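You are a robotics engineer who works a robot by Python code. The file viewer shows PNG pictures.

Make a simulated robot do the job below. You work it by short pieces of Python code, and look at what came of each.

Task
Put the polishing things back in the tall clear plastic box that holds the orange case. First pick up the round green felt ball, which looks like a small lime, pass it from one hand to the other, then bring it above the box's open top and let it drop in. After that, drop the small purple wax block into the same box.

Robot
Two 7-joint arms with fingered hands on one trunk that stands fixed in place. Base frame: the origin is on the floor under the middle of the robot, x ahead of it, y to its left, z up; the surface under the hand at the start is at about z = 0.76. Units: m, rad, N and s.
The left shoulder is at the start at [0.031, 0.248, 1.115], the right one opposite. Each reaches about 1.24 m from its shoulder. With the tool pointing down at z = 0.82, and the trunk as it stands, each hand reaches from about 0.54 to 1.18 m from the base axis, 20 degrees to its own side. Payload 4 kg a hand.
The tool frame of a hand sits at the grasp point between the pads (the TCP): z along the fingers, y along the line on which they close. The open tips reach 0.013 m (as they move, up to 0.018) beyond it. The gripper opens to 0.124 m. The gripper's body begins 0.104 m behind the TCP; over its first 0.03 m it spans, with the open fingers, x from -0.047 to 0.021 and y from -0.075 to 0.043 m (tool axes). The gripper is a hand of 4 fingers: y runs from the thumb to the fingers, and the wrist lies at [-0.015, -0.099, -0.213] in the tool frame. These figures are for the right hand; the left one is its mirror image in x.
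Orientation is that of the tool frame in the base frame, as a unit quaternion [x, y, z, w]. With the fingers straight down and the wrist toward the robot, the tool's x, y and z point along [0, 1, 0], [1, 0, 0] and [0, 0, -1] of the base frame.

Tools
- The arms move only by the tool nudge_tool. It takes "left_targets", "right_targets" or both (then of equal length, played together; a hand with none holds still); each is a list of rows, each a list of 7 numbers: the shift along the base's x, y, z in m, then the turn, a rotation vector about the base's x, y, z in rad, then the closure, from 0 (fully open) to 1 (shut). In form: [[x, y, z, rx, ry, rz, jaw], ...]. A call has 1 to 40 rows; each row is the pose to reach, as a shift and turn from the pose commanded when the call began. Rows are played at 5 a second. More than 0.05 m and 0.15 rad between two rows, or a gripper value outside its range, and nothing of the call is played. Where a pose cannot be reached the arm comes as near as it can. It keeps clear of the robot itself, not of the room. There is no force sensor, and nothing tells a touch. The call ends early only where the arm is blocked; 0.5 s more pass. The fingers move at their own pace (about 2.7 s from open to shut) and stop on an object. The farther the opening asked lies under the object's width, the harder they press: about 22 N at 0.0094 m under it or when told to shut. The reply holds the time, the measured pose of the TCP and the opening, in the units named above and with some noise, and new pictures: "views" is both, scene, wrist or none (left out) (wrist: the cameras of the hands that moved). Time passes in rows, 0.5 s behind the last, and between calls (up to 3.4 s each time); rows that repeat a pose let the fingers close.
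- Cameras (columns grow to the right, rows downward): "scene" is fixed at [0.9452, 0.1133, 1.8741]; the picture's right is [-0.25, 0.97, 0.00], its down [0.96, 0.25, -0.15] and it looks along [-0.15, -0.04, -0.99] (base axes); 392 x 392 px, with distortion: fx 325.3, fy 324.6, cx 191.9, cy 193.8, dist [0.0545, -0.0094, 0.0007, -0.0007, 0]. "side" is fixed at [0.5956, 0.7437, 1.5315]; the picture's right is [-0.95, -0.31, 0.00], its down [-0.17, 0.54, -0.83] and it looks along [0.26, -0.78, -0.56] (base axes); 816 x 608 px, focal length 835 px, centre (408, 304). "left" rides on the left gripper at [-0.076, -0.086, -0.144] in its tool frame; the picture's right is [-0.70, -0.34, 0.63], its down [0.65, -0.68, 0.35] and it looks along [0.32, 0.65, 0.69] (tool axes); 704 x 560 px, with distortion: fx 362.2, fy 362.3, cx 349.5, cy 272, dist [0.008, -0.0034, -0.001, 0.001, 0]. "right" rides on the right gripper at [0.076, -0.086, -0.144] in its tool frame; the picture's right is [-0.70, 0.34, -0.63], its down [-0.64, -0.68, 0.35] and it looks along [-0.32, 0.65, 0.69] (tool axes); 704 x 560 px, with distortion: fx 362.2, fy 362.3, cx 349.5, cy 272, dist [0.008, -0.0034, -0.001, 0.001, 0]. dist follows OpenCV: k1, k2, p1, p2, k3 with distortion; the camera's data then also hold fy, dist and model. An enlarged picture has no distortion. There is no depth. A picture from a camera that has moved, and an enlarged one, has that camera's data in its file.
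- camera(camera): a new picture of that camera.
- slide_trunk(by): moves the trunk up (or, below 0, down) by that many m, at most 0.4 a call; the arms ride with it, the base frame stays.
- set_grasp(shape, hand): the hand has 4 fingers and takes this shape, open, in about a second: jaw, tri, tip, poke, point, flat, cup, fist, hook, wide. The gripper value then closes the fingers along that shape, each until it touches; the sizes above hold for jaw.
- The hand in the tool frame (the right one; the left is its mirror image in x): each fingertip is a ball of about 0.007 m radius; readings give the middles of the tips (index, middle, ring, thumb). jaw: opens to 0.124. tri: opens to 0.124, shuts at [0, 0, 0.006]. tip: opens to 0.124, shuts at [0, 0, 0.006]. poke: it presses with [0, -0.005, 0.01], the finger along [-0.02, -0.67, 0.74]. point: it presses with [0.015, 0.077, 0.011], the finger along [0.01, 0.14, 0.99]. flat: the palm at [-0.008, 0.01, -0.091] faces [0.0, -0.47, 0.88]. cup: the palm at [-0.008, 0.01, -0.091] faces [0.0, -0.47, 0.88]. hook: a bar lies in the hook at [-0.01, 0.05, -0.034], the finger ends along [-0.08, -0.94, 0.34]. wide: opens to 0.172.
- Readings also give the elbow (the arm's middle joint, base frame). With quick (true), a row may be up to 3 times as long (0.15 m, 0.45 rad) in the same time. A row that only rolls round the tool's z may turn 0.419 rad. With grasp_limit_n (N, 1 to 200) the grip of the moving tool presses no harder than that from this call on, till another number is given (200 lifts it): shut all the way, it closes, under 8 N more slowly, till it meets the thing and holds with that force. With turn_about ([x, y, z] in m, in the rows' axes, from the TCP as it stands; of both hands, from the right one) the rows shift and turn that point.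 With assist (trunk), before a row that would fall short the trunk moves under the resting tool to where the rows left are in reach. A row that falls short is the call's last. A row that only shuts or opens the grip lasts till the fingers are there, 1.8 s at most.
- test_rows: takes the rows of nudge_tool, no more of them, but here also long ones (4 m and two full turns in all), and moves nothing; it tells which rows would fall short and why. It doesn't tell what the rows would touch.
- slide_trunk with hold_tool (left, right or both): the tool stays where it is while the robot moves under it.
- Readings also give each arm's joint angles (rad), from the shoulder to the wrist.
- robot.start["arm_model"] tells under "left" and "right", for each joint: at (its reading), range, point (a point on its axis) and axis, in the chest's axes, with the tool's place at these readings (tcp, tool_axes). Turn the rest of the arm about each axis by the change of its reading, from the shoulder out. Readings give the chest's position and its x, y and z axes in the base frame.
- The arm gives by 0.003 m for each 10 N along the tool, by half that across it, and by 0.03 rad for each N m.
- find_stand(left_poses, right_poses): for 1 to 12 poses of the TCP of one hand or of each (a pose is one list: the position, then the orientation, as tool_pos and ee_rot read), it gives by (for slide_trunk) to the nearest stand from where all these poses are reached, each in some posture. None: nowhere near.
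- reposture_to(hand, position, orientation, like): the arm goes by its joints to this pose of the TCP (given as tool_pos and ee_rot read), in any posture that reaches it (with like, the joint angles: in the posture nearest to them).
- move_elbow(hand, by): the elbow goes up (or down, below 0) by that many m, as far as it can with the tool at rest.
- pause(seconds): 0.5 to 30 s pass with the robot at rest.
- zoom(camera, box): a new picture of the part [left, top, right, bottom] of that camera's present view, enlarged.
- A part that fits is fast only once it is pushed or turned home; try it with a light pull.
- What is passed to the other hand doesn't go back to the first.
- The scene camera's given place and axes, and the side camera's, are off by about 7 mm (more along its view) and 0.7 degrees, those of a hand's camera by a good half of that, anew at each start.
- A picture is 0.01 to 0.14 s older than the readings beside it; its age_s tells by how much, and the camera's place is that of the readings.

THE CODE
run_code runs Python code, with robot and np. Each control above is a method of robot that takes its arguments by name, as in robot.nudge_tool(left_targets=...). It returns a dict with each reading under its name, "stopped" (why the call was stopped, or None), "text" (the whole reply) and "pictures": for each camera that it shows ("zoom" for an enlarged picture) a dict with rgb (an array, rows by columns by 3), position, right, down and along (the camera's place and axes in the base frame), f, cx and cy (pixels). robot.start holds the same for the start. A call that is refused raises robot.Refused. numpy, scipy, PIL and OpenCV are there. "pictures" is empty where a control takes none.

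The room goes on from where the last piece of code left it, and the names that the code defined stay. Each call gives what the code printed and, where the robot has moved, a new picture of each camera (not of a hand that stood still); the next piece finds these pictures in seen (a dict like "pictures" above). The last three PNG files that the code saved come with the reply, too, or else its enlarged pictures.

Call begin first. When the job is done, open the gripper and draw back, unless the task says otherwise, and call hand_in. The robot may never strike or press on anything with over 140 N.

Request:
begin()

```text
The code runs in /workdir/runs/start0.
time_s: 0.0
left_tool_pos: [0.5948, 0.3965, 1.119]
left_ee_rot: [0.707, 0.707, -0.001, 0.001]
left_grip_width: 0.1237
left_shape: jaw
left_fingertips: [[-0.008, 0.0689, 0.0046], [0.0081, 0.069, 0.0052], [0.0258, 0.0698, -0.0003], [-0.0009, -0.0692, 0.0012]]
left_joint angles: [1.183, 1.101, -0.442, 2.168, 1.232, -1.833, 0.754]
left_elbow: [0.2664, 0.7028, 1.0254]
right_tool_pos: [0.8011, -0.1689, 1.1885]
right_ee_rot: [0.707, 0.707, -0.001, 0.0]
right_grip_width: 0.1238
right_shape: jaw
right_fingertips: [[0.0083, 0.0689, 0.0056], [-0.0092, 0.0693, 0.0056], [-0.0255, 0.0697, 0.0001], [0.0003, -0.0686, 0.0015]]
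right_joint angles: [1.789, 0.654, -1.15, 1.662, -1.977, 1.679, -2.244]
right_elbow: [0.4622, -0.5392, 1.1818]
trunk travel left (down, up): [-0.275, 0.203]
chest position: [-0.0035, 0.0006, 1.116]
chest axes: [[0.9945, -0.0004, -0.1046], [0.0002, 1.0, -0.0015], [0.1046, 0.0014, 0.9945]]
at 0 s; pictures: scene, right, left, side
```

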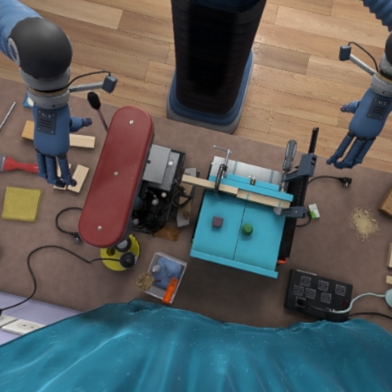

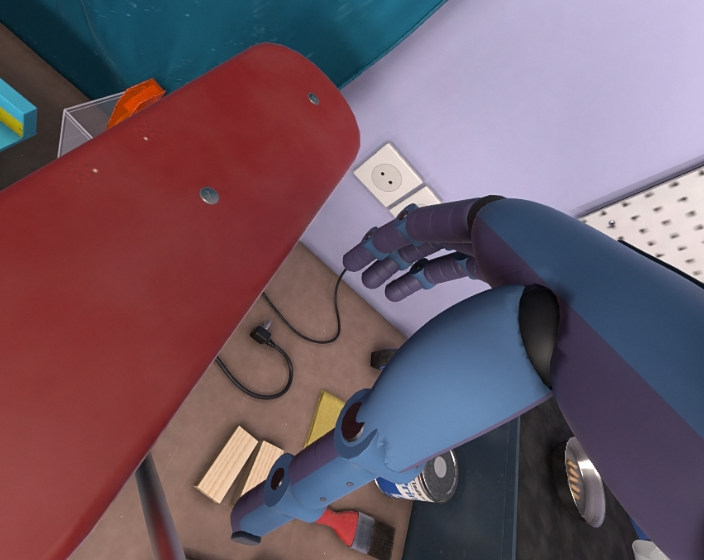

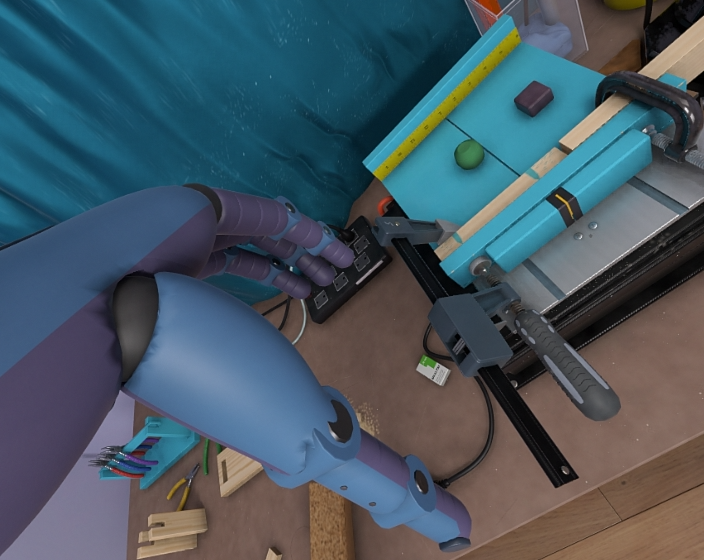

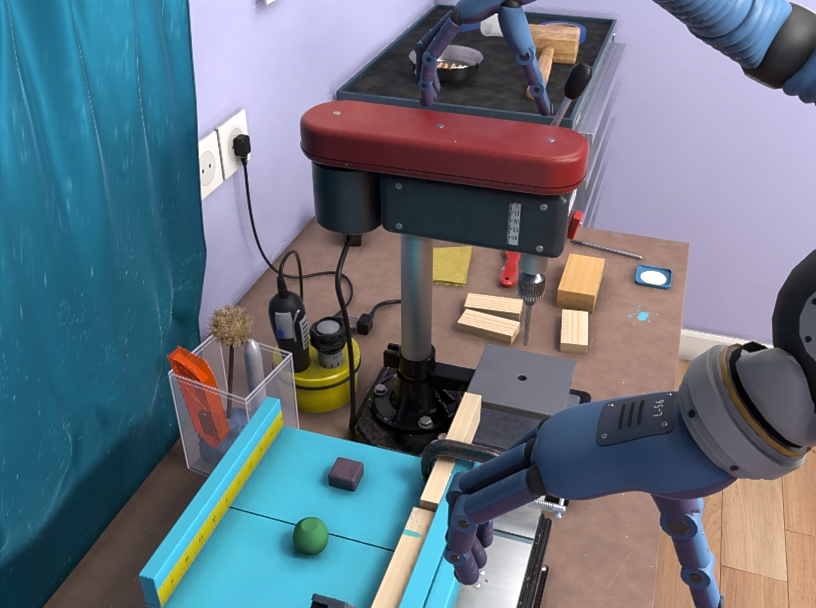

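```python
from PIL import Image
import cv2
print(robot.start.keys())
print({k:v for k,v in robot.start['pictures']['scene'].items() if k!='rgb'})
print({k:v for k,v in robot.start['pictures']['side'].items() if k!='rgb'})
print({k:v for k,v in robot.start['pictures']['left'].items() if k!='rgb'})
print(robot.start['arm_model'])
z1=robot.zoom(camera='scene',box=[120,190,290,330])
z2=robot.zoom(camera='side',box=[140,280,400,580])
z3=robot.zoom(camera='scene',box=[130,240,200,310])
for i,z in enumerate([z1,z2,z3]):
    p=z['pictures']['zoom']; print(p['rgb'].shape,{k:v for k,v in p.items() if k!='rgb'})
    Image.fromarray(p['rgb']).save(f'z{i}.png')
```

```text
dict_keys(['stopped', 'text', 'time_s', 'left_tool_pos', 'left_ee_rot', 'left_grip_width', 'left_shape', 'left_fingertips', 'left_joint angles', 'left_elbow', 'right_tool_pos', 'right_ee_rot', 'right_grip_width', 'right_shape', 'right_fingertips', 'right_joint angles', 'right_elbow', 'trunk travel left (down, up)', 'chest position', 'chest axes', 'pictures', 'arm_model'])
{'position': array([0.9452, 0.1133, 1.8741]), 'right': array([-0.2483,  0.9687,  0.    ]), 'down': array([ 0.9574,  0.2454, -0.1525]), 'along': array([-0.1477, -0.0379, -0.9883]), 'f': 325.3, 'cx': 191.9, 'cy': 193.8, 'fy': 324.6, 'dist': array([ 0.0545, -0.0094,  0.0007, -0.0007,  0.    ]), 'model': 'radial', 'age_s': 0.069}
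{'position': array([0.5956, 0.7437, 1.5315]), 'right': array([-0.951 , -0.3093,  0.    ]), 'down': array([-0.1746,  0.5369, -0.8254]), 'along': array([ 0.2553, -0.7849, -0.5646]), 'f': 835.2, 'cx': 408.0, 'cy': 304.0, 'age_s': 0.069}
{'position': array([0.5075, 0.3195, 1.2632]), 'right': array([-0.3376, -0.6973, -0.6323]), 'down': array([-0.6828,  0.6437, -0.3454]), 'along': array([ 0.6478,  0.3153, -0.6935]), 'f': 362.2, 'cx': 349.5, 'cy': 272.0, 'fy': 362.3, 'dist': array([ 0.008 , -0.0034, -0.001 ,  0.001 ,  0.    ]), 'model': 'radial', 'age_s': 0.077}
{'left': {'at': [1.18298, 1.10113, -0.44139, 2.16822, 1.2322, -1.83329, 0.75381], 'range': [[-1.15192, 2.96706], [-0.40143, 2.56563], [-2.56563, 2.56563], [0.03491, 2.51327], [-2.86234, 2.86234], [-2.00713, 2.00713], [-3.00197, 3.00197]], 'point': [[0.0342, 0.1611, 0.0018], [0.0342, 0.2464, 0.002], [0.0996, 0.3856, -0.0242], [0.2777, 0.7032, -0.0598], [0.3561, 0.6244, 0.0524], [0.4655, 0.4082, 0.271], [0.5032, 0.4083, 0.231]], 'axis': [[0.0002, -1.0, -0.0015], [0.3734, -0.0013, 0.9277], [-0.4198, -0.892, 0.1677], [0.5885, -0.4082, -0.6979], [-0.3352, 0.6624, -0.67], [-0.4985, -0.7281, -0.4704], [-0.685, -0.0016, 0.7285]], 'slides': [False, False, False, False, False, False, False], 'tcp': [0.5872, 0.3936, 0.0698], 'tool_axes': [[-0.0002, 1.0, 0.0021], [0.9941, -0.0001, 0.1087], [0.1087, 0.0021, -0.9941]]}, 'right': {'at': [1.78966, 0.65415, -1.15, 1.6612, -1.97728, 1.67813, -2.24537], 'range': [[-1.15192, 2.96706], [-0.40143, 2.56563], [-2.56563, 2.56563], [0.03491, 2.51327], [-2.86234, 2.86234], [-2.00713, 2.00713], [-3.00197, 3.00197]], 'point': [[0.0342, -0.1644, 0.0014], [0.0342, -0.2497, 0.0012], [0.155, -0.3446, 0.0286], [0.4531, -0.5397, 0.1115], [0.541, -0.4404, 0.1972], [0.6647, -0.1872, 0.3619], [0.7024, -0.1871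, 0.3218]], 'axis': [[0.0002, -1.0, -0.0015], [0.2221, 0.0015, -0.975], [0.7739, -0.6086, 0.1754], [-0.445, -0.3254, 0.8343], [0.3791, 0.7756, 0.5047], [-0.5693, 0.6254, -0.5336], [0.6847, 0.0014, -0.7288]], 'slides': [False, False, False, False, False, False, False], 'tcp': [0.7863, -0.1718, 0.1607], 'tool_axes': [[-0.0001, 1.0, 0.0018], [0.9941, -0.0001, 0.1082], [0.1082, 0.0018, -0.9941]]}}
(392, 392, 3) {'position': array([0.9452, 0.1133, 1.8741]), 'right': array([-0.2483,  0.9687,  0.    ]), 'down': array([ 0.9574,  0.2454, -0.1525]), 'along': array([-0.1477, -0.0379, -0.9883]), 'f': 753.0, 'cx': 165.8, 'cy': 43.9, 'age_s': 0.069}
(608, 816, 3) {'position': array([0.5956, 0.7437, 1.5315]), 'right': array([-0.951 , -0.3093,  0.    ]), 'down': array([-0.1746,  0.5369, -0.8254]), 'along': array([ 0.2553, -0.7849, -0.5646]), 'f': 1692.7, 'cx': 687.7, 'cy': 48.6, 'age_s': 0.069}
(392, 392, 3) {'position': array([0.9452, 0.1133, 1.8741]), 'right': array([-0.2483,  0.9687,  0.    ]), 'down': array([ 0.9574,  0.2454, -0.1525]), 'along': array([-0.1477, -0.0379, -0.9883]), 'f': 1826.8, 'cx': 346.3, 'cy': -258.2, 'age_s': 0.069}
at 0 s; pictures: z0.png, z1.png, z2.png
```

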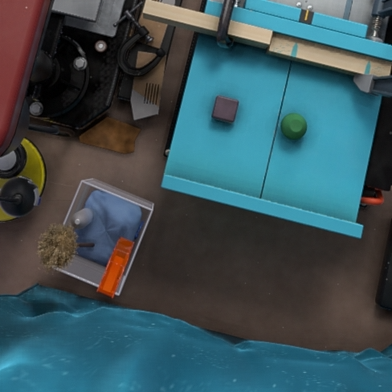

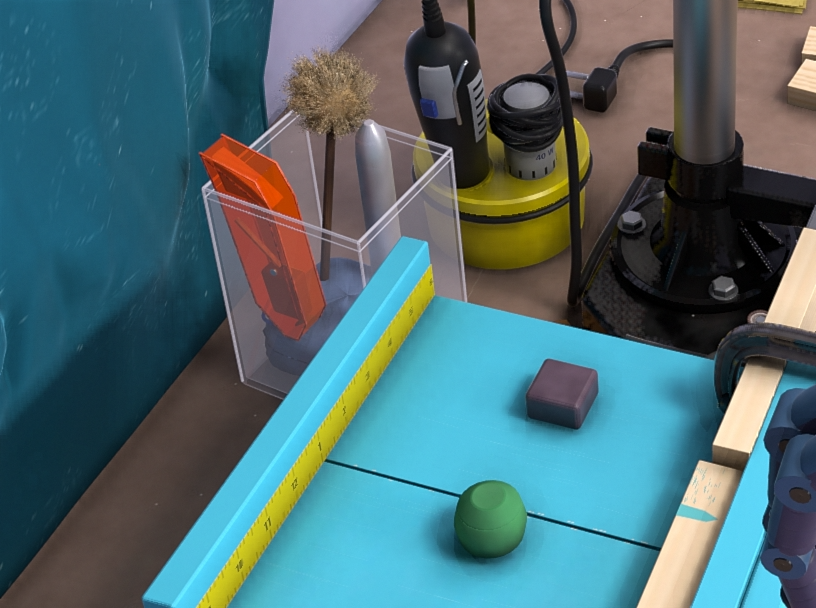

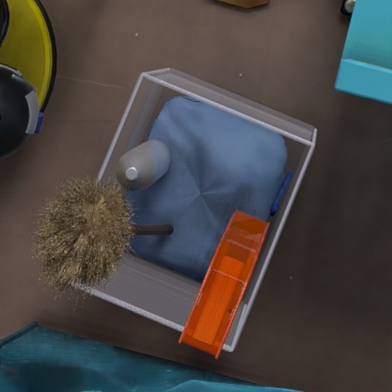

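```python
from scipy.spatial.transform import Rotation as Rot
def ray(p,uv):
    f=p['f']; fy=p.get('fy',f)
    if p.get('dist') is not None:
        K=np.array([[f,0,p['cx']],[0,fy,p['cy']],[0,0,1.]])
        n=cv2.undistortPoints(np.array([[uv]],float),K,np.array(p['dist'],float)).ravel()
    else: n=np.array([(uv[0]-p['cx'])/f,(uv[1]-p['cy'])/fy])
    d=n[0]*np.array(p['right'])+n[1]*np.array(p['down'])+np.array(p['along'])
    return np.array(p['position']),d/np.linalg.norm(d)
def tri(*obs):
    A=np.zeros((3,3));b=np.zeros(3);rs=[]
    for p,uv in obs:
        o,d=ray(p,uv);M=np.eye(3)-np.outer(d,d);A+=M;b+=M@o;rs.append((o,M))
    X=np.linalg.solve(A,b)
    return X.round(4),[round(float(np.linalg.norm(M@(X-o))),4) for o,M in rs]
def atz(p,uv,z):
    o,d=ray(p,uv);return (o+d*(z-o[2])/d[2]).round(4)
def proj(p,X):
    v=np.array(X,float)-p['position'];c=np.array([v@p['right'],v@p['down'],v@p['along']])
    x,y=c[0]/c[2],c[1]/c[2]
    if p.get('dist') is not None:
        k1,k2,p1,p2,k3=p['dist'];r2=x*x+y*y;s=1+k1*r2+k2*r2**2+k3*r2**3
        x,y=x*s+2*p1*x*y+p2*(r2+2*x*x),y*s+p1*(r2+2*y*y)+2*p2*x*y
    return np.array([p['f']*x+p['cx'],p.get('fy',p['f'])*y+p['cy']]).round(1)
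def zoom(cam,box,name=None):
    p=robot.zoom(camera=cam,box=list(box))['pictures']['zoom']
    if name: Image.fromarray(p['rgb']).save(name+'.png')
    return p
P0=robot.start['pictures']
Z1,Z2,Z3=[z['pictures']['zoom'] for z in (z1,z2,z3)]
print('ball',tri((Z1,(293,126)),(Z2,(490,519)),(P0['left'],(469,154))))
print('ball',tri((Z1,(293,126)),(Z2,(490,519))))
print('block top',tri((Z1,(226,109)),(Z2,(563,383)),(P0['left'],(534,95))))
print('box corner near-left (robot side, +y)',tri((Z3,(316,143)),(Z2,(360,243))))
print('box corner far +y',tri((Z3,(231,351)),(Z2,(204,187))))
print('box corner near -y',tri((Z3,(142,74)),(Z2,(451,150))))
print('orange top',tri((Z3,(201,350)),(Z2,(212,144))))
print('brush',tri((Z3,(83,236)),(Z2,(331,93))))
print('rod',tri((Z3,(131,172)),(Z2,(369,123))))
ZL=zoom('left',[420,0,620,200],'a')
ZS=zoom('side',[130,380,530,608],'b')
ZC=zoom('scene',[170,130,330,290],'c')
```

```text
ball (array([0.858 , 0.2617, 0.8939]), [0.0041, 0.0067, 0.0032])
ball (array([0.8573, 0.2605, 0.8886]), [0.0049, 0.0049])
block top (array([0.8569, 0.1696, 0.8949]), [0.0062, 0.0066, 0.0027])
box corner near-left (robot side, +y) (array([1.0034, 0.1102, 0.8991]), [0.0062, 0.0062])
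box corner far +y (array([1.1149, 0.0936, 0.8994]), [0.0068, 0.0068])
box corner near -y (array([0.9919, 0.0126, 0.8963]), [0.0062, 0.0062])
orange top (array([1.1143, 0.0793, 0.9211]), [0.0068, 0.0068])
brush (array([1.0756, 0.0064, 0.9164]), [0.0073, 0.0073])
rod (array([1.0405, 0.0219, 0.9124]), [0.0059, 0.0059])
at 0 s; pictures: a.png, b.png, c.png
```

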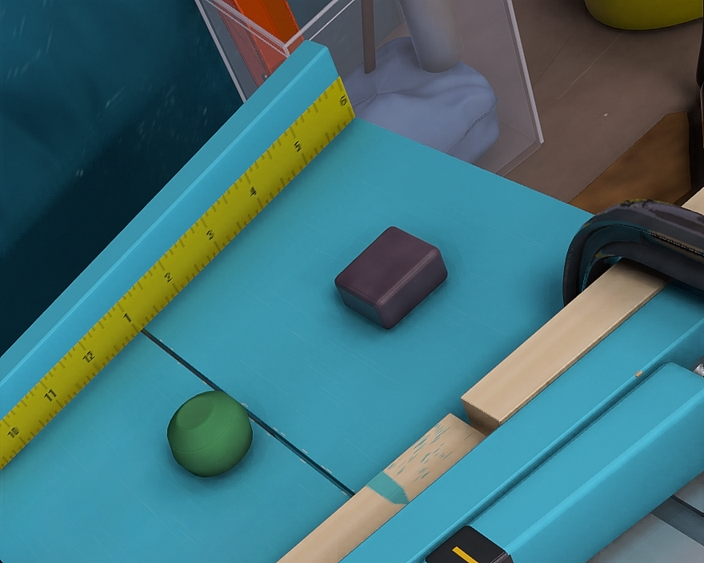

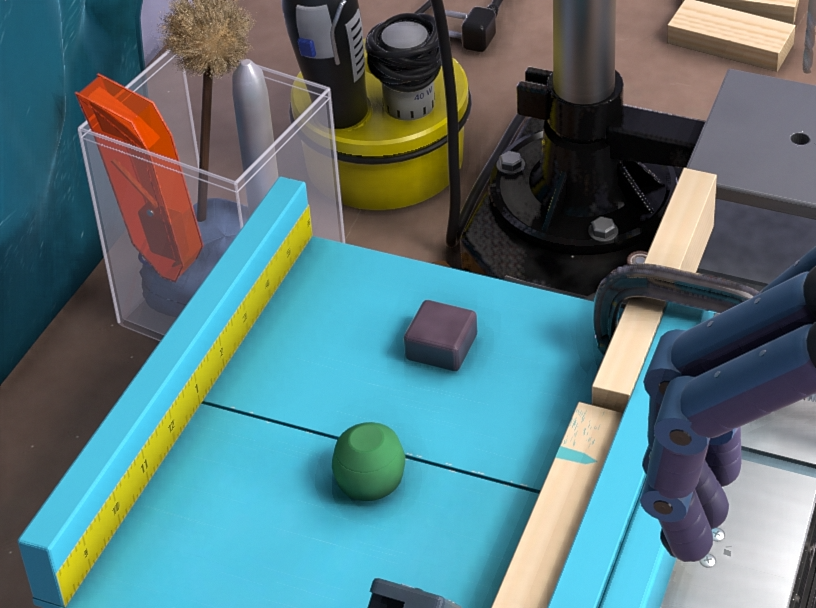

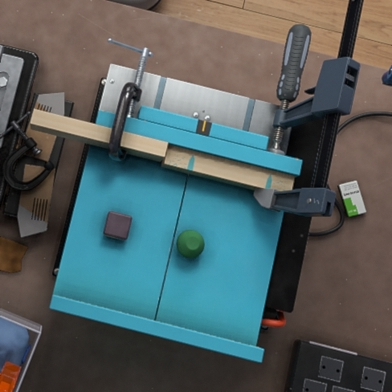

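```python
ZD=zoom('scene',[60,80,220,270],'a')
ZE=zoom('side',[280,0,640,300],'b')
ZF=zoom('scene',[0,0,196,196],'c')
```

```text
at 0 s; pictures: a.png, b.png, c.png
```

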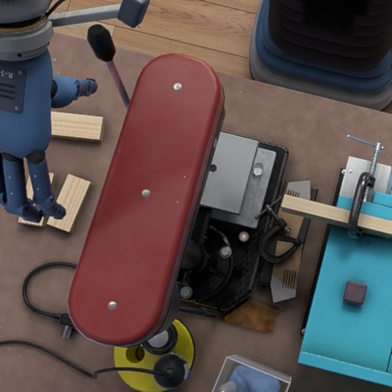

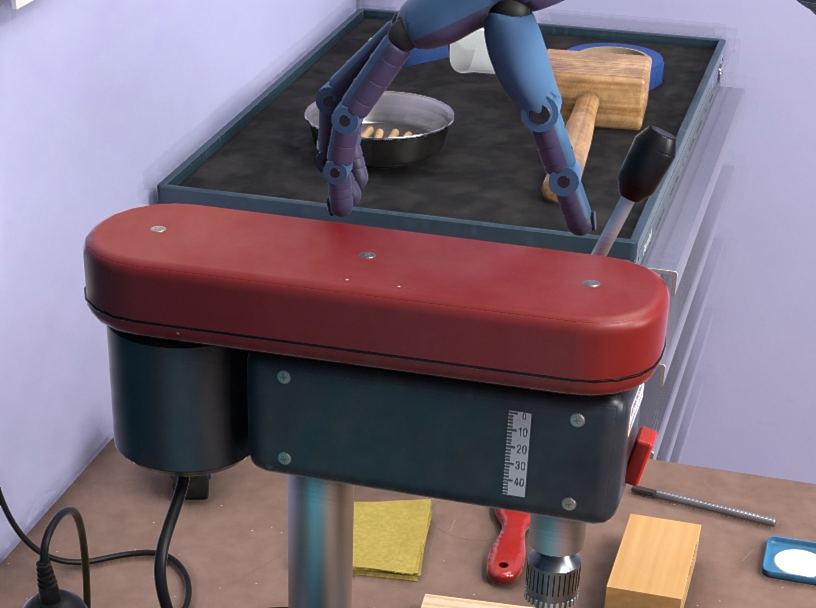

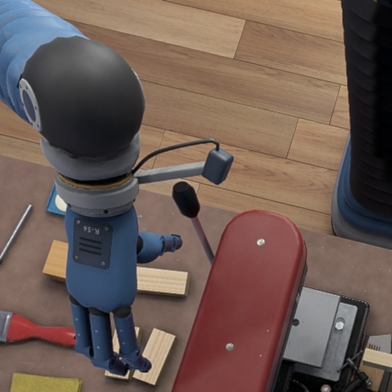

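```python
print('screw front',tri((ZD,(178,87)),(ZE,(591,284))))
print('screw mid',tri((ZD,(146,193)),(ZE,(367,256)),(P0['right'],(209,195))))
print('screw back',tri((ZD,(112,306)),(ZE,(158,230)),(P0['right'],(314,98))))
print('knob',tri((ZD,(101,43)),(ZE,(648,164))))
for uv in [(178,53),(218,85),(140,80),(168,322),(70,300),(112,345)]: print(uv,atz(ZD,uv,1.21))
# fingertips check for camera offsets
def toolR(q): return Rot.from_quat(q).as_matrix()
S=robot.start
for h in ('left','right'):
    R=toolR(S[h+'_ee_rot']);p=np.array(S[h+'_tool_pos'])
    for t in S[h+'_fingertips']:
        X=p+R@np.array(t); print(h,X.round(4),proj(P0['scene'],X),proj(P0['side'],X),proj(P0[h],X), proj(ZE,X),proj(ZF,X))
# sled things
print('fence far corner -y',tri((Z1,(163,179)),(ZS,(280,178))))
print('fence far corner +y',tri((Z1,(362,226)),(ZS,(19,543))))
print('wood end',tri((ZC,(169,146)),(ZS,(620,413))), tri((ZC,(164,163)),(ZS,(580,403))))
print('clamp top',tri((ZC,(124,120)),(ZS,(660,275))))
```

```text
screw front (array([ 0.7122, -0.0863,  1.1748]), [0.0047, 0.0047])
screw mid (array([ 0.8336, -0.0799,  1.1799]), [0.0069, 0.0061, 0.005])
screw back (array([ 0.9555, -0.0801,  1.182 ]), [0.0069, 0.0081, 0.0052])
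knob (array([ 0.6987, -0.1661,  1.2134]), [0.0045, 0.0045])
(178, 53) [ 0.6927 -0.0848  1.21  ]
(218, 85) [ 0.716  -0.0351  1.21  ]
(140, 80) [ 0.7309 -0.1147  1.21  ]
(168, 322) [ 0.9624 -0.0177  1.21  ]
(70, 300) [ 0.9657 -0.117   1.21  ]
(112, 345) [ 0.9973 -0.0643  1.21  ]
left [0.6637 0.3885 1.1144] [333.2 157.7] [478.9 526.5] [338.7 254.6] [ 446.2 1067.1] [666.8 314.8]
left [0.6638 0.4046 1.1138] [339.8 159.5] [472.4 546.5] [322.  271.5] [ 433.  1107.6] [679.9 318.3]
left [0.6646 0.4223 1.1192] [348.4 161. ] [464.1 562.7] [297.4 285.4] [ 416.4 1140.4] [696.7 321.4]
left [0.5256 0.3956 1.1178] [347.8 104.4] [705.6 588.9] [436.8 502.8] [ 905.8 1193.5] [694.8 208.1]
right [ 0.87   -0.1606  1.1828] [ 77.2 178.2] [424.  94.] [355.8 258.8] [335.1 190.5] [151.8 355.9]
right [ 0.8704 -0.1781  1.1828] [ 69.3 176.3] [428.1  88.9] [374.7 276.2] [343.3 180.2] [136.1 352.2]
right [ 0.8708 -0.1944  1.1883] [ 60.8 174.1] [431.7  79.8] [397.6 289. ] [350.7 161.8] [119.4 347.8]
right [ 0.7325 -0.1686  1.1871] [ 91.7 117.6] [542.3 101.3] [260. 505.] [574.7 205.3] [181.2 233.7]
fence far corner -y (array([0.9674, 0.1149, 0.9171]), [0.0015, 0.0015])
fence far corner +y (array([0.9641, 0.3689, 0.9204]), [0.0013, 0.0013])
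wood end (array([0.7482, 0.2075, 0.9031]), [0.0046, 0.0046]) (array([0.7694, 0.2062, 0.9013]), [0.0053, 0.0053])
clamp top (array([0.7421, 0.1464, 0.9403]), [0.0004, 0.0004])
at 0 s; pictures: none, as the robot has not moved
```

```python
AM=robot.start['arm_model']
st=dict(robot.start)
def upd(r):
    global st
    st={**st,**{k:v for k,v in r.items()}}
    if r.get('stopped'): print('STOPPED',r['stopped'])
    return r
def fk(h,q,chest=None):
    m=AM[h];R=np.eye(3);t=np.zeros(3);pts=[]
    for i in range(7):
        p=np.array(m['point'][i]);a=np.array(m['axis'][i]);a=a/np.linalg.norm(a)
        pts.append(R@p+t)
        Ri=Rot.from_rotvec(a*(q[i]-m['at'][i])).as_matrix()
        t=R@(p-Ri@p)+t;R=R@Ri
    cp,C=chest if chest else (np.array(st['chest position']),np.array(st['chest axes']).T)
    P=cp+C@(R@np.array(m['tcp'])+t);Rt=C@R@np.array(m['tool_axes']).T
    return P,Rt,np.array([cp+C@p for p in pts])
for h in ('left','right'):
    P,Rt,pts=fk(h,st[h+'_joint angles']);print(P.round(4),Rt.round(3),pts.round(3),sep='\n')
def pose(h): return np.array(st[h+'_tool_pos']),toolR(st[h+'_ee_rot'])
def show(h=None):
    for k in ([h] if h else ['left','right']):
        print(k,st[k+'_tool_pos'],st[k+'_ee_rot'],'w',st[k+'_grip_width'],'q',st[k+'_joint angles'],'elb',st[k+'_elbow'])
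r=upd(robot.nudge_tool(right_targets=[[0.003*i,0,0.025*i,0,0,0,0] for i in range(1,6)]))
print(r['text'])
r=upd(robot.set_grasp(shape='tri',hand='left'));print(r['left_fingertips'])
for j in (0.4,0.7):
    r=upd(robot.nudge_tool(left_targets=[[0,0,0,0,0,0,j]]));print(j,r['left_grip_width'],r['left_fingertips'])
```

```text
[0.588  0.394  1.1232]
[[ 0.     1.     0.004]
 [ 1.    -0.     0.001]
 [ 0.     0.004 -1.   ]]
[[0.031 0.162 1.114]
 [0.031 0.247 1.114]
 [0.093 0.386 1.081]
 [0.267 0.704 1.026]
 [0.356 0.625 1.13 ]
 [0.488 0.409 1.336]
 [0.521 0.409 1.292]]
[ 0.7949 -0.171   1.1932]
[[ 0.001  1.     0.002]
 [ 1.    -0.001  0.   ]
 [ 0.     0.002 -1.   ]]
[[ 0.031 -0.164  1.114]
 [ 0.031 -0.249  1.114]
 [ 0.154 -0.344  1.129]
 [ 0.459 -0.539  1.18 ]
 [ 0.555 -0.44   1.256]
 [ 0.695 -0.186  1.406]
 [ 0.728 -0.186  1.362]]
time_s: 2.2
left_tool_pos: [0.5944, 0.3965, 1.119]
left_ee_rot: [0.707, 0.707, -0.001, 0.001]
left_grip_width: 0.1237
left_shape: jaw
left_fingertips: [[-0.008, 0.0689, 0.0046], [0.0081, 0.069, 0.0052], [0.0258, 0.0698, -0.0003], [-0.0009, -0.0692, 0.0012]]
left_joint angles: [1.183, 1.1, -0.442, 2.168, 1.234, -1.834, 0.756]
left_elbow: [0.2664, 0.7028, 1.0254]
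right_tool_pos: [0.8139, -0.1686, 1.315]
right_ee_rot: [0.707, 0.707, -0.001, 0.0]
right_grip_width: 0.1238
right_shape: jaw
right_fingertips: [[0.0083, 0.0689, 0.0056], [-0.0092, 0.0693, 0.0056], [-0.0255, 0.0697, 0.0001], [0.0003, -0.0686, 0.0015]]
right_joint angles: [1.948, 0.559, -1.126, 1.445, -1.918, 1.759, -2.36]
right_elbow: [0.467, -0.4968, 1.2531]
right joints allow a turn about the tool's z of: [1.92, -0.524]
trunk travel left (down, up): [-0.275, 0.203]
chest position: [-0.0036, 0.0009, 1.116]
chest axes: [[0.9945, -0.0001, -0.1046], [0.0, 1.0, -0.0017], [0.1046, 0.0017, 0.9945]]
[[-0.0089, 0.0687, 0.0049], [0.0081, 0.069, 0.0052], [0.0248, -0.0094, -0.0647], [-0.0009, -0.0692, 0.0012]]
0.4 0.0736 [[-0.0094, 0.0438, 0.005], [0.0088, 0.0438, 0.0049], [0.0238, -0.011, -0.0675], [0.0002, -0.0451, 0.0046]]
0.7 0.0363 [[-0.0078, 0.0253, 0.0043], [0.0092, 0.0272, 0.0046], [0.0238, -0.011, -0.0675], [0.0, -0.026, 0.0073]]
at 7 s; pictures: scene, right, left, side
```

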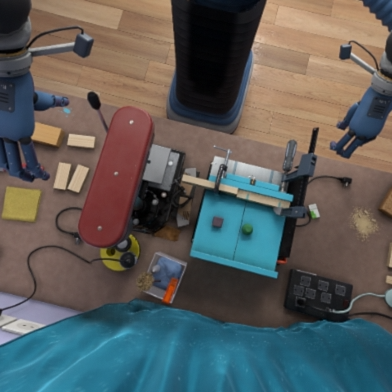

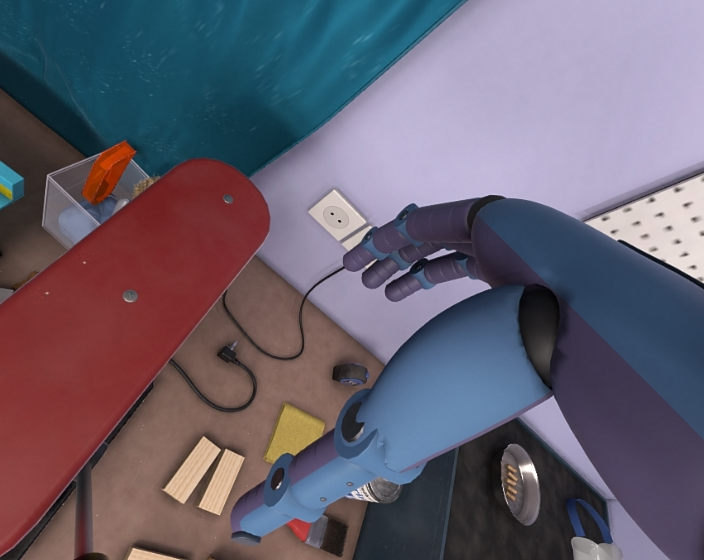

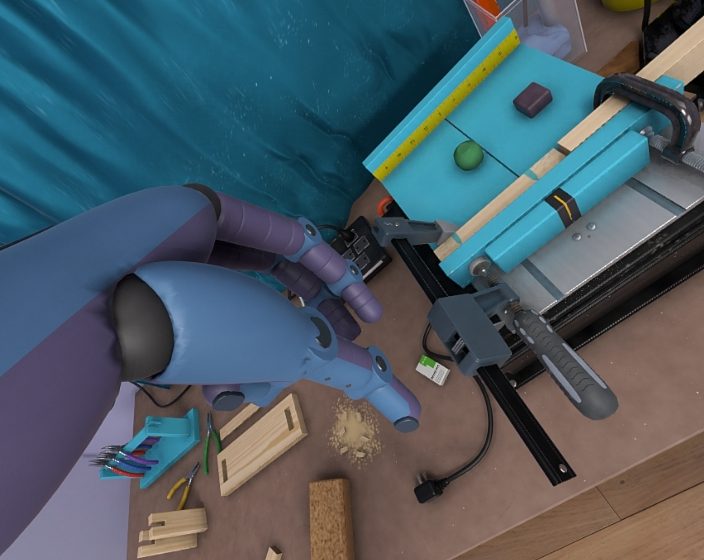

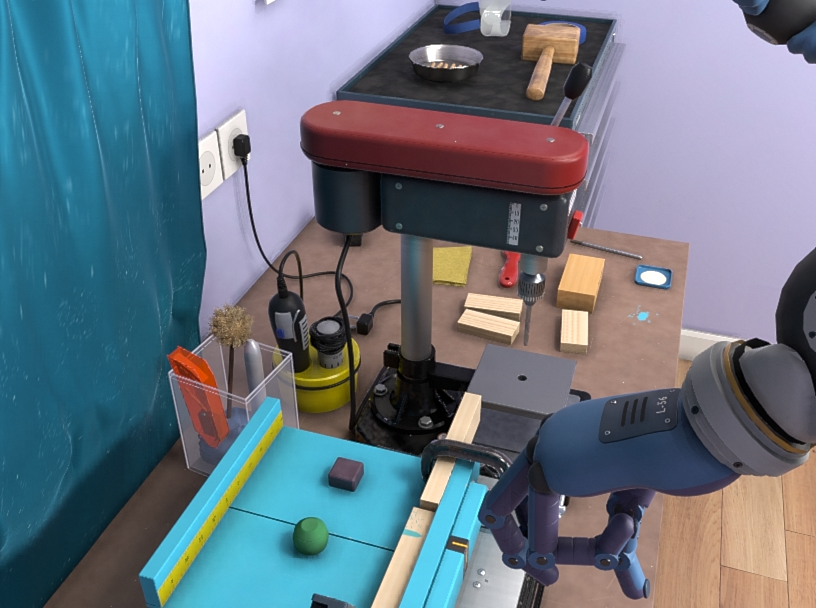

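```python
from scipy.optimize import least_squares
RNG={h:np.array(AM[h]['range']) for h in AM}
def rodr(a,t):
    K=np.array([[0,-a[2],a[1]],[a[2],0,-a[0]],[-a[1],a[0],0]]);return np.eye(3)+np.sin(t)*K+(1-np.cos(t))*K@K
_M={h:(np.array(AM[h]['point']),np.array(AM[h]['axis'])/np.linalg.norm(AM[h]['axis'],axis=1)[:,None],np.array(AM[h]['at']),np.array(AM[h]['tcp']),Rot.from_matrix(np.array(AM[h]['tool_axes']).T).as_matrix()) for h in AM}
def fkj(h,q):
    pt,ax,at,tcp,TR=_M[h];R=np.eye(3);t=np.zeros(3);pts=np.zeros((7,3));axs=np.zeros((7,3))
    for i in range(7):
        pts[i]=R@pt[i]+t;axs[i]=R@ax[i]
        Ri=rodr(ax[i],q[i]-at[i]);t=R@(pt[i]-Ri@pt[i])+t;R=R@Ri
    cp,C=np.array(st['chest position']),np.array(st['chest axes']).T
    return cp+C@(R@tcp+t),C@R@TR,cp+pts@C.T,axs@C.T
def ik(h,P,R,q0,it=60):
    q=np.array(q0,float);lo,hi=RNG[h].T
    for k in range(it):
        p,r,pts,axs=fkj(h,q)
        e=np.r_[P-p,0.3*Rot.from_matrix(R@r.T).as_rotvec()]
        if np.linalg.norm(e)<3e-4: return q,True
        J=np.r_[np.cross(axs,p-pts).T,0.3*axs.T]
        dq=J.T@np.linalg.solve(J@J.T+1e-3*np.eye(6),e)
        dq*=min(1,0.4/np.abs(dq).max());q=np.clip(q+dq,lo+0.02,hi-0.02)
    return q,False
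BOXES={'drill':([0.66,-0.135,0.76],[1.01,-0.03,1.187]),'knob':([0.67,-0.19,1.1],[0.75,-0.13,1.24]),'table':([0.45,-1,0],[1.3,1,0.80]),
       'sledfront':([0.52,-0.03,0.7],[0.80,0.48,0.945]),'sled':([0.8,0.1,0.7],[0.97,0.42,0.92]),'curtain':([1.16,-0.3,0],[2,2,3])}
def bdist(X,b): return np.linalg.norm(np.maximum(np.maximum(np.array(b[0])-X,X-np.array(b[1])),0),axis=-1)
def spheres(h,q):
    p,R,pts,_=fkj(h,q);s=1 if h=='right' else -1
    out=[]
    for a,b,r in [(pts[1],pts[3],0.07),(pts[3],pts[5],0.055),(pts[5],pts[6],0.058),(pts[6],p+R@np.array([-0.012*s,0.01,-0.10]),0.045)]:
        for u in np.linspace(0,1,8): out.append(np.r_[a+(b-a)*u,r])
    out.append(np.r_[p+R@np.array([0.076*s,-0.086,-0.15]),0.025])
    return np.array(out)
def clear(h,q):
    S=spheres(h,q);d={k:(bdist(S[:,:3],b)-S[:,3]).min() for k,b in BOXES.items()}
    k=min(d,key=d.get);return round(d[k],3),k
def margin(h,q): return np.minimum(q-RNG[h][:,0],RNG[h][:,1]-q).min()
def Rzy(z,y):
    z=np.array(z,float);z/=np.linalg.norm(z);y=np.array(y,float);y-=z*(y@z);y/=np.linalg.norm(y);return np.c_[np.cross(y,z),y,z]
def Rdown(yaw): a=np.radians(yaw);return Rzy([0,0,-1],[np.cos(a),np.sin(a),0])
rs=np.random.RandomState(0)
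def sols(h,P,R,n=25):
    o=[]
    for i in range(n):
        q0=rs.uniform(RNG[h][:,0],RNG[h][:,1])*0.8; q0[:4]=[rs.uniform(.5,2.3),rs.uniform(0,1.2),rs.uniform(-1.8,0.5),1.3]
        q,ok=ik(h,np.array(P),R,q0)
        if ok:o.append((round(margin(h,q),2),clear(h,q),q.round(2),fkj(h,q)[2][3].round(2)))
    return sorted(o,key=lambda a:-min(a[0]/4,a[1][0]))
import time
t0=time.time()
for yaw in (0,30,60):
    print('yaw',yaw)
    for s in sols('right',[0.858,0.262,0.892],Rdown(yaw))[:4]: print('  ',s)
for yaw in (0,-30,-60):
    print('left drop yaw',yaw)
    for s in sols('left',[1.03,0.068,0.94],Rdown(yaw))[:4]: print('  ',s)
print(time.time()-t0)
```

```text
yaw 0
   (np.float64(0.26), (np.float64(0.005), 'sledfront'), array([ 1.34, -0.14, -1.05,  1.14,  0.44, -1.57,  0.99]), array([ 0.52, -0.15,  0.97]))
   (np.float64(0.02), (np.float64(0.027), 'sled'), array([ 2.21, -0.34, -2.55,  1.14, -1.19,  0.69, -1.78]), array([ 0.46, -0.05,  1.33]))
   (np.float64(0.26), (np.float64(0.002), 'sledfront'), array([ 1.33, -0.14, -1.03,  1.14,  0.42, -1.58,  0.98]), array([ 0.52, -0.14,  0.96]))
   (np.float64(0.32), (np.float64(-0.007), 'drill'), array([ 1.45, -0.08, -1.24,  1.14, -2.5 ,  1.5 , -2.03]), array([ 0.54, -0.17,  1.01]))
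yaw 30
   (np.float64(0.28), (np.float64(-0.012), 'sledfront'), array([ 1.26, -0.12, -0.89,  1.18,  0.57, -1.41,  0.42]), array([ 0.51, -0.16,  0.93]))
   (np.float64(0.25), (np.float64(-0.026), 'sledfront'), array([ 1.22, -0.15, -0.82,  1.18,  0.51, -1.43,  0.38]), array([ 0.5 , -0.14,  0.92]))
   (np.float64(0.35), (np.float64(-0.03), 'drill'), array([ 1.36, -0.06, -1.07,  1.18,  0.73, -1.33,  0.53]), array([ 0.53, -0.19,  0.97]))
   (np.float64(0.37), (np.float64(-0.035), 'drill'), array([ 1.41, -0.03, -1.16,  1.18,  0.81, -1.29,  0.57]), array([ 0.54, -0.2 ,  0.99]))
yaw 60
   (np.float64(0.25), (np.float64(-0.027), 'drill'), array([ 1.23, -0.15, -0.75,  1.09,  0.82, -1.38, -0.2 ]), array([ 0.5 , -0.14,  0.92]))
   (np.float64(0.21), (np.float64(-0.03), 'sledfront'), array([ 1.2 , -0.19, -0.67,  1.09,  0.74, -1.42, -0.24]), array([ 0.5 , -0.13,  0.91]))
   (np.float64(0.12), (np.float64(-0.047), 'sledfront'), array([ 1.14, -0.28, -0.5 ,  1.09,  0.57, -1.49, -0.33]), array([ 0.47, -0.09,  0.89]))
   (np.float64(0.02), (np.float64(-0.05), 'drill'), array([ 1.97, -0.06, -2.14,  1.09, -0.9 ,  0.59,  2.98]), array([ 0.53, -0.19,  1.25]))
left drop yaw 0
   (np.float64(0.61), (np.float64(-0.003), 'drill'), array([ 1.64,  0.29, -1.42,  0.99, -2.1 ,  1.19, -2.39]), array([0.54, 0.36, 1.11]))
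   (np.float64(0.63), (np.float64(-0.003), 'drill'), array([ 1.48,  0.23, -1.03,  0.99,  0.75, -1.33,  0.63]), array([0.54, 0.33, 1.03]))
   (np.float64(0.68), (np.float64(-0.003), 'drill'), array([ 1.79,  0.29, -1.73,  0.99, -1.87,  1.05, -2.32]), array([0.54, 0.36, 1.17]))
   (np.float64(0.47), (np.float64(-0.003), 'drill'), array([ 1.95,  0.23, -2.1 ,  0.98, -1.56,  0.87, -2.29]), array([0.53, 0.33, 1.24]))
left drop yaw -30
   (np.float64(0.58), (np.float64(0.05), 'drill'), array([ 1.89,  0.28, -1.99,  0.92,  1.92, -0.78,  0.06]), array([0.53, 0.36, 1.21]))
   (np.float64(0.46), (np.float64(0.05), 'drill'), array([ 1.93,  0.26, -2.11,  0.92,  2.05, -0.73,  0.03]), array([0.53, 0.35, 1.23]))
   (np.float64(0.7), (np.float64(0.05), 'drill'), array([ 1.6 ,  0.3 , -1.3 ,  0.92,  1.32, -1.08,  0.08]), array([0.54, 0.37, 1.09]))
   (np.float64(0.7), (np.float64(0.05), 'drill'), array([ 1.6 ,  0.3 , -1.31,  0.92,  1.32, -1.08,  0.08]), array([0.54, 0.37, 1.09]))
left drop yaw -60
   (np.float64(0.52), (np.float64(0.057), 'drill'), array([ 1.86,  0.2 , -2.05,  0.68, -0.65,  0.96,  2.33]), array([0.54, 0.32, 1.19]))
   (np.float64(0.52), (np.float64(0.057), 'drill'), array([ 1.56,  0.2 , -1.08,  0.68, -1.62,  1.25,  2.48]), array([0.55, 0.32, 1.07]))
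   (np.float64(0.27), (np.float64(0.057), 'drill'), array([ 1.93,  0.16, -2.29,  0.68, -0.37,  0.92,  2.24]), array([0.54, 0.3 , 1.22]))
   (np.float64(0.64), (np.float64(0.057), 'drill'), array([ 1.72,  0.24, -1.59,  0.68,  2.01, -1.08, -0.7 ]), array([0.54, 0.33, 1.14]))
4.6726460456848145
at 7 s; pictures: none, as the robot has not moved
```

```python
keep=dict(st)
st=dict(keep);st['chest position']=[-0.03,0,1.116+0.19];st['chest axes']=np.eye(3).tolist()
def pr(L,n=3):
    for s in L[:n]: print('   m',float(s[0]),'clr',float(s[1][0]),s[1][1],s[2],s[3])
for yaw in (-30,-15,0,30):
    print('right pick yaw',yaw); pr(sols('right',[0.858,0.262,0.892],Rdown(yaw),40))
for yaw in (-20,-45):
    print('left drop yaw',yaw); pr(sols('left',[1.03,0.068,0.94],Rdown(yaw)))
for yaw in (-30,0,30):
    print('right drop yaw',yaw); pr(sols('right',[1.03,0.068,0.96],Rdown(yaw),40))
st=keep
Rq=lambda R:Rot.from_matrix(R).as_quat().round(4).tolist()
print(robot.find_stand(right_poses=[[0.858,0.262,0.892]+Rq(Rdown(0))])['text'])
```

```text
right pick yaw -30
   m 0.15 clr 0.027 sled [ 1.29 -0.25 -1.53  0.74  0.66 -1.45  1.61] [ 0.48 -0.08  1.17]
   m 0.11 clr 0.027 sled [ 1.47 -0.29 -1.98  0.74 -2.02  1.29 -1.4 ] [ 0.49 -0.07  1.25]
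   m 0.12 clr 0.027 sled [ 1.16 -0.28 -1.23  0.74  0.33 -1.51  1.49] [ 0.46 -0.07  1.13]
right pick yaw -15
   m 0.19 clr 0.027 sled [ 1.12 -0.21 -1.18  0.86  0.31 -1.41  1.26] [ 0.46 -0.11  1.1 ]
   m 0.12 clr 0.027 sled [ 1.   -0.28 -0.91  0.86  0.04 -1.43  1.13] [ 0.43 -0.08  1.06]
   m 0.21 clr 0.027 sled [ 1.42 -0.19 -1.82  0.86 -2.2   1.22 -1.6 ] [ 0.5  -0.12  1.23]
right pick yaw 0
   m 0.22 clr 0.027 sled [ 1.56 -0.19 -2.09  0.94  1.19 -0.94  1.42] [ 0.51 -0.12  1.29]
   m 0.25 clr 0.027 sled [ 1.12 -0.15 -1.22  0.94  0.42 -1.28  1.06] [ 0.47 -0.14  1.1 ]
   m 0.27 clr 0.027 drill [ 1.17 -0.14 -1.3   0.94  0.49 -1.26  1.1 ] [ 0.48 -0.14  1.12]
right pick yaw 30
   m 0.12 clr 0.027 sled [ 0.87 -0.28 -0.59  0.97  0.2  -1.2   0.15] [ 0.4  -0.08  1.01]
   m 0.21 clr 0.027 sled [ 0.94 -0.19 -0.8   0.97  0.37 -1.16  0.28] [ 0.43 -0.12  1.03]
   m 0.24 clr 0.027 sled [ 0.98 -0.17 -0.88  0.97  0.44 -1.14  0.32] [ 0.44 -0.14  1.04]
left drop yaw -20
   m 0.61 clr 0.031 drill [ 1.34  0.21 -1.39  0.74  1.19 -0.86  0.22] [0.51 0.32 1.2 ]
   m 0.5 clr 0.031 drill [ 1.14  0.1  -0.72  0.74  0.67 -1.06  0.04] [0.49 0.27 1.12]
   m 0.51 clr 0.031 drill [ 1.15  0.11 -0.76  0.74  0.7  -1.05  0.05] [0.49 0.28 1.12]
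left drop yaw -45
   m 0.5 clr 0.061 drill [ 1.24  0.1  -0.88  0.54  1.18 -1.03 -0.56] [0.5  0.27 1.17]
   m 0.51 clr 0.061 drill [ 1.35  0.15 -1.33  0.54  1.6  -0.91 -0.53] [0.51 0.29 1.2 ]
   m 0.5 clr 0.061 drill [ 1.25  0.11 -0.92  0.54  1.21 -1.02 -0.55] [0.51 0.27 1.17]
right drop yaw -30
right drop yaw 0
   m 0.02 clr -0.016 drill [ 1.64 -0.17 -2.55  0.53 -1.09  0.67 -2.38] [ 0.51 -0.14  1.32]
   m 0.04 clr -0.017 drill [ 1.64 -0.17 -2.52  0.54  2.02 -0.67  0.77] [ 0.51 -0.14  1.32]
   m 0.14 clr -0.019 drill [ 1.62 -0.15 -2.43  0.54 -1.23  0.7  -2.35] [ 0.52 -0.15  1.31]
right drop yaw 30
   m 0.02 clr -0.042 drill [ 1.61 -0.14 -2.55  0.46 -0.5   0.6   2.94] [ 0.52 -0.16  1.3 ]
   m 0.02 clr -0.042 drill [ 1.61 -0.14 -2.55  0.46 -0.5   0.6   2.94] [ 0.52 -0.16  1.3 ]
   m 0.02 clr -0.042 drill [ 1.61 -0.14 -2.55  0.46  2.64 -0.6  -0.2 ] [ 0.52 -0.16  1.3 ]
by: -0.1
at 7 s; pictures: scene, side
```

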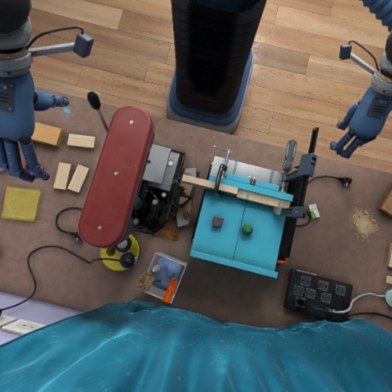

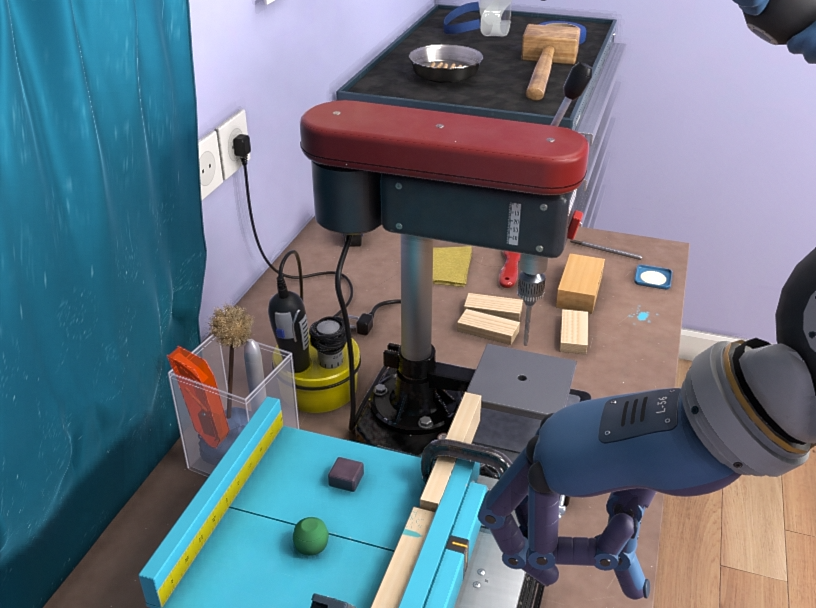

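```python
r=upd(robot.slide_trunk(by=0.15,hold_tool='both'));print(r['text'])
for h in ('left','right'):
    print(h,fkj(h,st[h+'_joint angles'])[0].round(4),clear(h,np.array(st[h+'_joint angles'])))
```

```text
time_s: 10.3
left_tool_pos: [0.5928, 0.3956, 1.1188]
left_ee_rot: [0.707, 0.707, -0.001, 0.001]
left_grip_width: 0.0363
left_shape: tri
left_fingertips: [[-0.0078, 0.0253, 0.0043], [0.0092, 0.0272, 0.0046], [0.0238, -0.011, -0.0675], [0.0, -0.026, 0.0073]]
left_joint angles: [0.798, 1.201, -0.503, 2.231, 1.07, -1.536, 0.789]
left_elbow: [0.1786, 0.7285, 1.1459]
right_tool_pos: [0.8143, -0.168, 1.3143]
right_ee_rot: [0.707, 0.707, -0.002, -0.001]
right_grip_width: 0.1238
right_shape: jaw
right_fingertips: [[0.0083, 0.0689, 0.0056], [-0.0092, 0.0693, 0.0056], [-0.0255, 0.0697, 0.0001], [0.0003, -0.0686, 0.0015]]
right_joint angles: [1.681, 0.642, -1.194, 1.606, -1.998, 1.611, -2.269]
right_elbow: [0.4462, -0.5318, 1.3292]
trunk travel left (down, up): [-0.425, 0.053]
chest position: [-0.0229, 0.0017, 1.2678]
chest axes: [[0.9999, 0.0, -0.0124], [0.0, 1.0, -0.0016], [0.0124, 0.0016, 0.9999]]
left [0.5865 0.3941 1.1257] (np.float64(0.236), 'sledfront')
right [ 0.8079 -0.1705  1.3194] (np.float64(0.147), 'knob')
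at 10 s; pictures: scene, side
```

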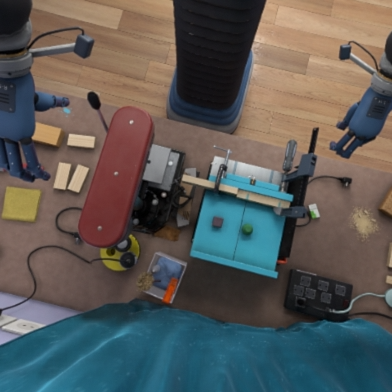

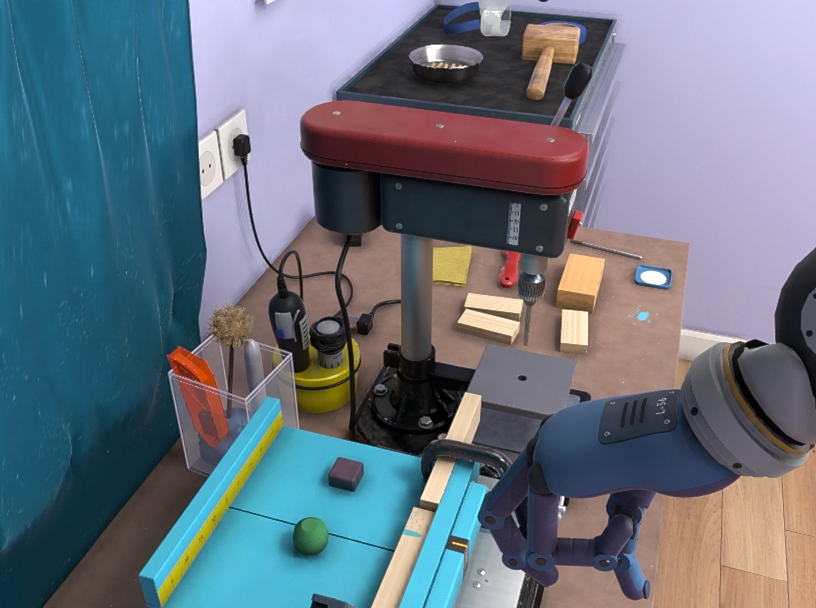

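```python
def dclear(h,q):
    S=spheres(h,q);return round(float(min((bdist(S[:,:3],BOXES[k])-S[:,3]).min() for k in ('drill','knob'))),3)
def selfmotion(h,P,R,q0,n=14,step=0.12):
    q0,ok=ik(h,np.array(P),R,q0,200)
    if not ok: return []
    out=[q0]
    for sg in (1,-1):
        q=q0.copy();prev=None;L=[]
        for i in range(n):
            p,r,pts,axs=fkj(h,q);J=np.r_[np.cross(axs,p-pts).T,axs.T];nv=np.linalg.svd(J)[2][-1]
            if prev is None: nv*=sg*np.sign(nv[2])
            elif nv@prev<0: nv=-nv
            prev=nv;q,ok=ik(h,np.array(P),R,q+step*nv*1.5)
            if not ok or margin(h,q)<0.03:break
            L.append(q.copy())
        out=out+L if sg==1 else L[::-1]+out
    return out
qR=np.array(st['right_joint angles']);qL=np.array(st['left_joint angles'])
for yaw in (-15,0,15):
    print('yaw',yaw)
    for q in selfmotion('right',[0.858,0.262,0.892],Rdown(yaw),[1.5,-0.15,-1.8,1,-2.1,1.2,-1.8]):
        print('  ',q.round(2),fkj('right',q)[2][3].round(2),round(margin('right',q),2),dclear('right',q))
```

```text
yaw -15
   [ 1.79 -0.36 -2.48  0.94 -1.49  0.9  -1.48] [ 0.49 -0.05  1.34] 0.05 0.089
   [ 1.75 -0.31 -2.38  0.94 -1.61  0.96 -1.48] [ 0.5  -0.06  1.33] 0.09 0.075
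   [ 1.71 -0.27 -2.27  0.94 -1.73  1.02 -1.48] [ 0.5  -0.08  1.31] 0.13 0.061
   [ 1.66 -0.24 -2.16  0.94 -1.84  1.08 -1.5 ] [ 0.51 -0.1   1.29] 0.16 0.046
   [ 1.61 -0.21 -2.05  0.94 -1.95  1.14 -1.52] [ 0.51 -0.11  1.27] 0.19 0.034
   [ 1.55 -0.18 -1.93  0.94 -2.06  1.2  -1.55] [ 0.52 -0.12  1.24] 0.22 0.025
   [ 1.49 -0.16 -1.82  0.94 -2.17  1.26 -1.59] [ 0.52 -0.13  1.22] 0.24 0.022
   [ 1.43 -0.15 -1.71  0.94 -2.27  1.31 -1.63] [ 0.51 -0.13  1.19] 0.25 0.023
   [ 1.38 -0.15 -1.6   0.94 -2.38  1.35 -1.67] [ 0.51 -0.13  1.17] 0.25 0.025
   [ 1.32 -0.15 -1.48  0.94 -2.49  1.39 -1.72] [ 0.5  -0.13  1.14] 0.25 0.03
   [ 1.26 -0.16 -1.37  0.94 -2.6   1.43 -1.77] [ 0.5  -0.13  1.12] 0.24 0.034
   [ 1.2  -0.17 -1.26  0.94 -2.71  1.46 -1.83] [ 0.49 -0.12  1.09] 0.15 0.041
   [ 1.15 -0.19 -1.15  0.94 -2.83  1.48 -1.89] [ 0.47 -0.11  1.07] 0.04 0.049
yaw 0
   [ 1.81 -0.31 -2.48  1.01 -1.53  0.72 -1.65] [ 0.49 -0.07  1.35] 0.09 0.072
   [ 1.77 -0.27 -2.37  1.01 -1.65  0.79 -1.65] [ 0.5  -0.09  1.34] 0.14 0.056
   [ 1.72 -0.22 -2.27  1.01 -1.75  0.85 -1.67] [ 0.51 -0.11  1.32] 0.18 0.041
   [ 1.67 -0.18 -2.16  1.01 -1.86  0.92 -1.69] [ 0.52 -0.12  1.3 ] 0.22 0.027
   [ 1.62 -0.15 -2.04  1.01 -1.96  0.99 -1.72] [ 0.52 -0.14  1.27] 0.25 0.015
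   [ 1.56 -0.13 -1.93  1.01 -2.06  1.05 -1.75] [ 0.52 -0.15  1.25] 0.27 0.008
   [ 1.5  -0.11 -1.81  1.01 -2.16  1.11 -1.79] [ 0.52 -0.16  1.22] 0.29 0.004
   [ 1.43 -0.1  -1.7   1.01 -2.26  1.16 -1.84] [ 0.52 -0.16  1.19] 0.31 0.003
   [ 1.37 -0.09 -1.58  1.01 -2.36  1.21 -1.89] [ 0.51 -0.16  1.16] 0.31 0.004
   [ 1.31 -0.09 -1.47  1.01 -2.46  1.26 -1.94] [ 0.51 -0.16  1.13] 0.31 0.007
   [ 1.24 -0.1  -1.35  1.01 -2.56  1.3  -2.  ] [ 0.5  -0.16  1.11] 0.3 0.012
   [ 1.18 -0.12 -1.24  1.01 -2.67  1.33 -2.06] [ 0.49 -0.15  1.08] 0.2 0.02
   [ 1.12 -0.15 -1.13  1.01 -2.77  1.36 -2.12] [ 0.48 -0.14  1.06] 0.09 0.029
yaw 15
   [ 1.82 -0.27 -2.47  1.04 -1.52  0.56 -1.9 ] [ 0.5  -0.09  1.36] 0.1 0.053
   [ 1.77 -0.22 -2.36  1.04 -1.63  0.63 -1.9 ] [ 0.51 -0.11  1.34] 0.18 0.037
   [ 1.73 -0.18 -2.26  1.04 -1.73  0.7  -1.91] [ 0.52 -0.13  1.32] 0.22 0.021
   [ 1.67 -0.14 -2.14  1.04 -1.83  0.76 -1.93] [ 0.52 -0.15  1.3 ] 0.26 0.006
   [ 1.61 -0.11 -2.03  1.04 -1.93  0.83 -1.97] [ 0.53 -0.16  1.27] 0.3 -0.007
   [ 1.55 -0.08 -1.91  1.04 -2.03  0.9  -2.  ] [ 0.53 -0.17  1.24] 0.32 -0.014
   [ 1.49 -0.06 -1.8   1.04 -2.12  0.96 -2.04] [ 0.53 -0.18  1.22] 0.34 -0.017
   [ 1.43 -0.05 -1.68  1.04 -2.21  1.02 -2.09] [ 0.52 -0.19  1.19] 0.35 -0.017
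   [ 1.36 -0.05 -1.56  1.04 -2.3   1.07 -2.14] [ 0.52 -0.19  1.16] 0.35 -0.014
   [ 1.29 -0.05 -1.44  1.04 -2.39  1.12 -2.2 ] [ 0.51 -0.18  1.13] 0.35 -0.01
   [ 1.23 -0.06 -1.33  1.04 -2.49  1.17 -2.26] [ 0.5  -0.18  1.1 ] 0.34 -0.004
   [ 1.17 -0.08 -1.21  1.04 -2.58  1.21 -2.32] [ 0.49 -0.17  1.07] 0.28 0.004
   [ 1.11 -0.11 -1.1   1.04 -2.68  1.25 -2.39] [ 0.48 -0.16  1.05] 0.18 0.014
   [ 1.05 -0.14 -0.98  1.04 -2.78  1.27 -2.46] [ 0.46 -0.14  1.03] 0.09 0.025
at 10 s; pictures: none, as the robot has not moved
```

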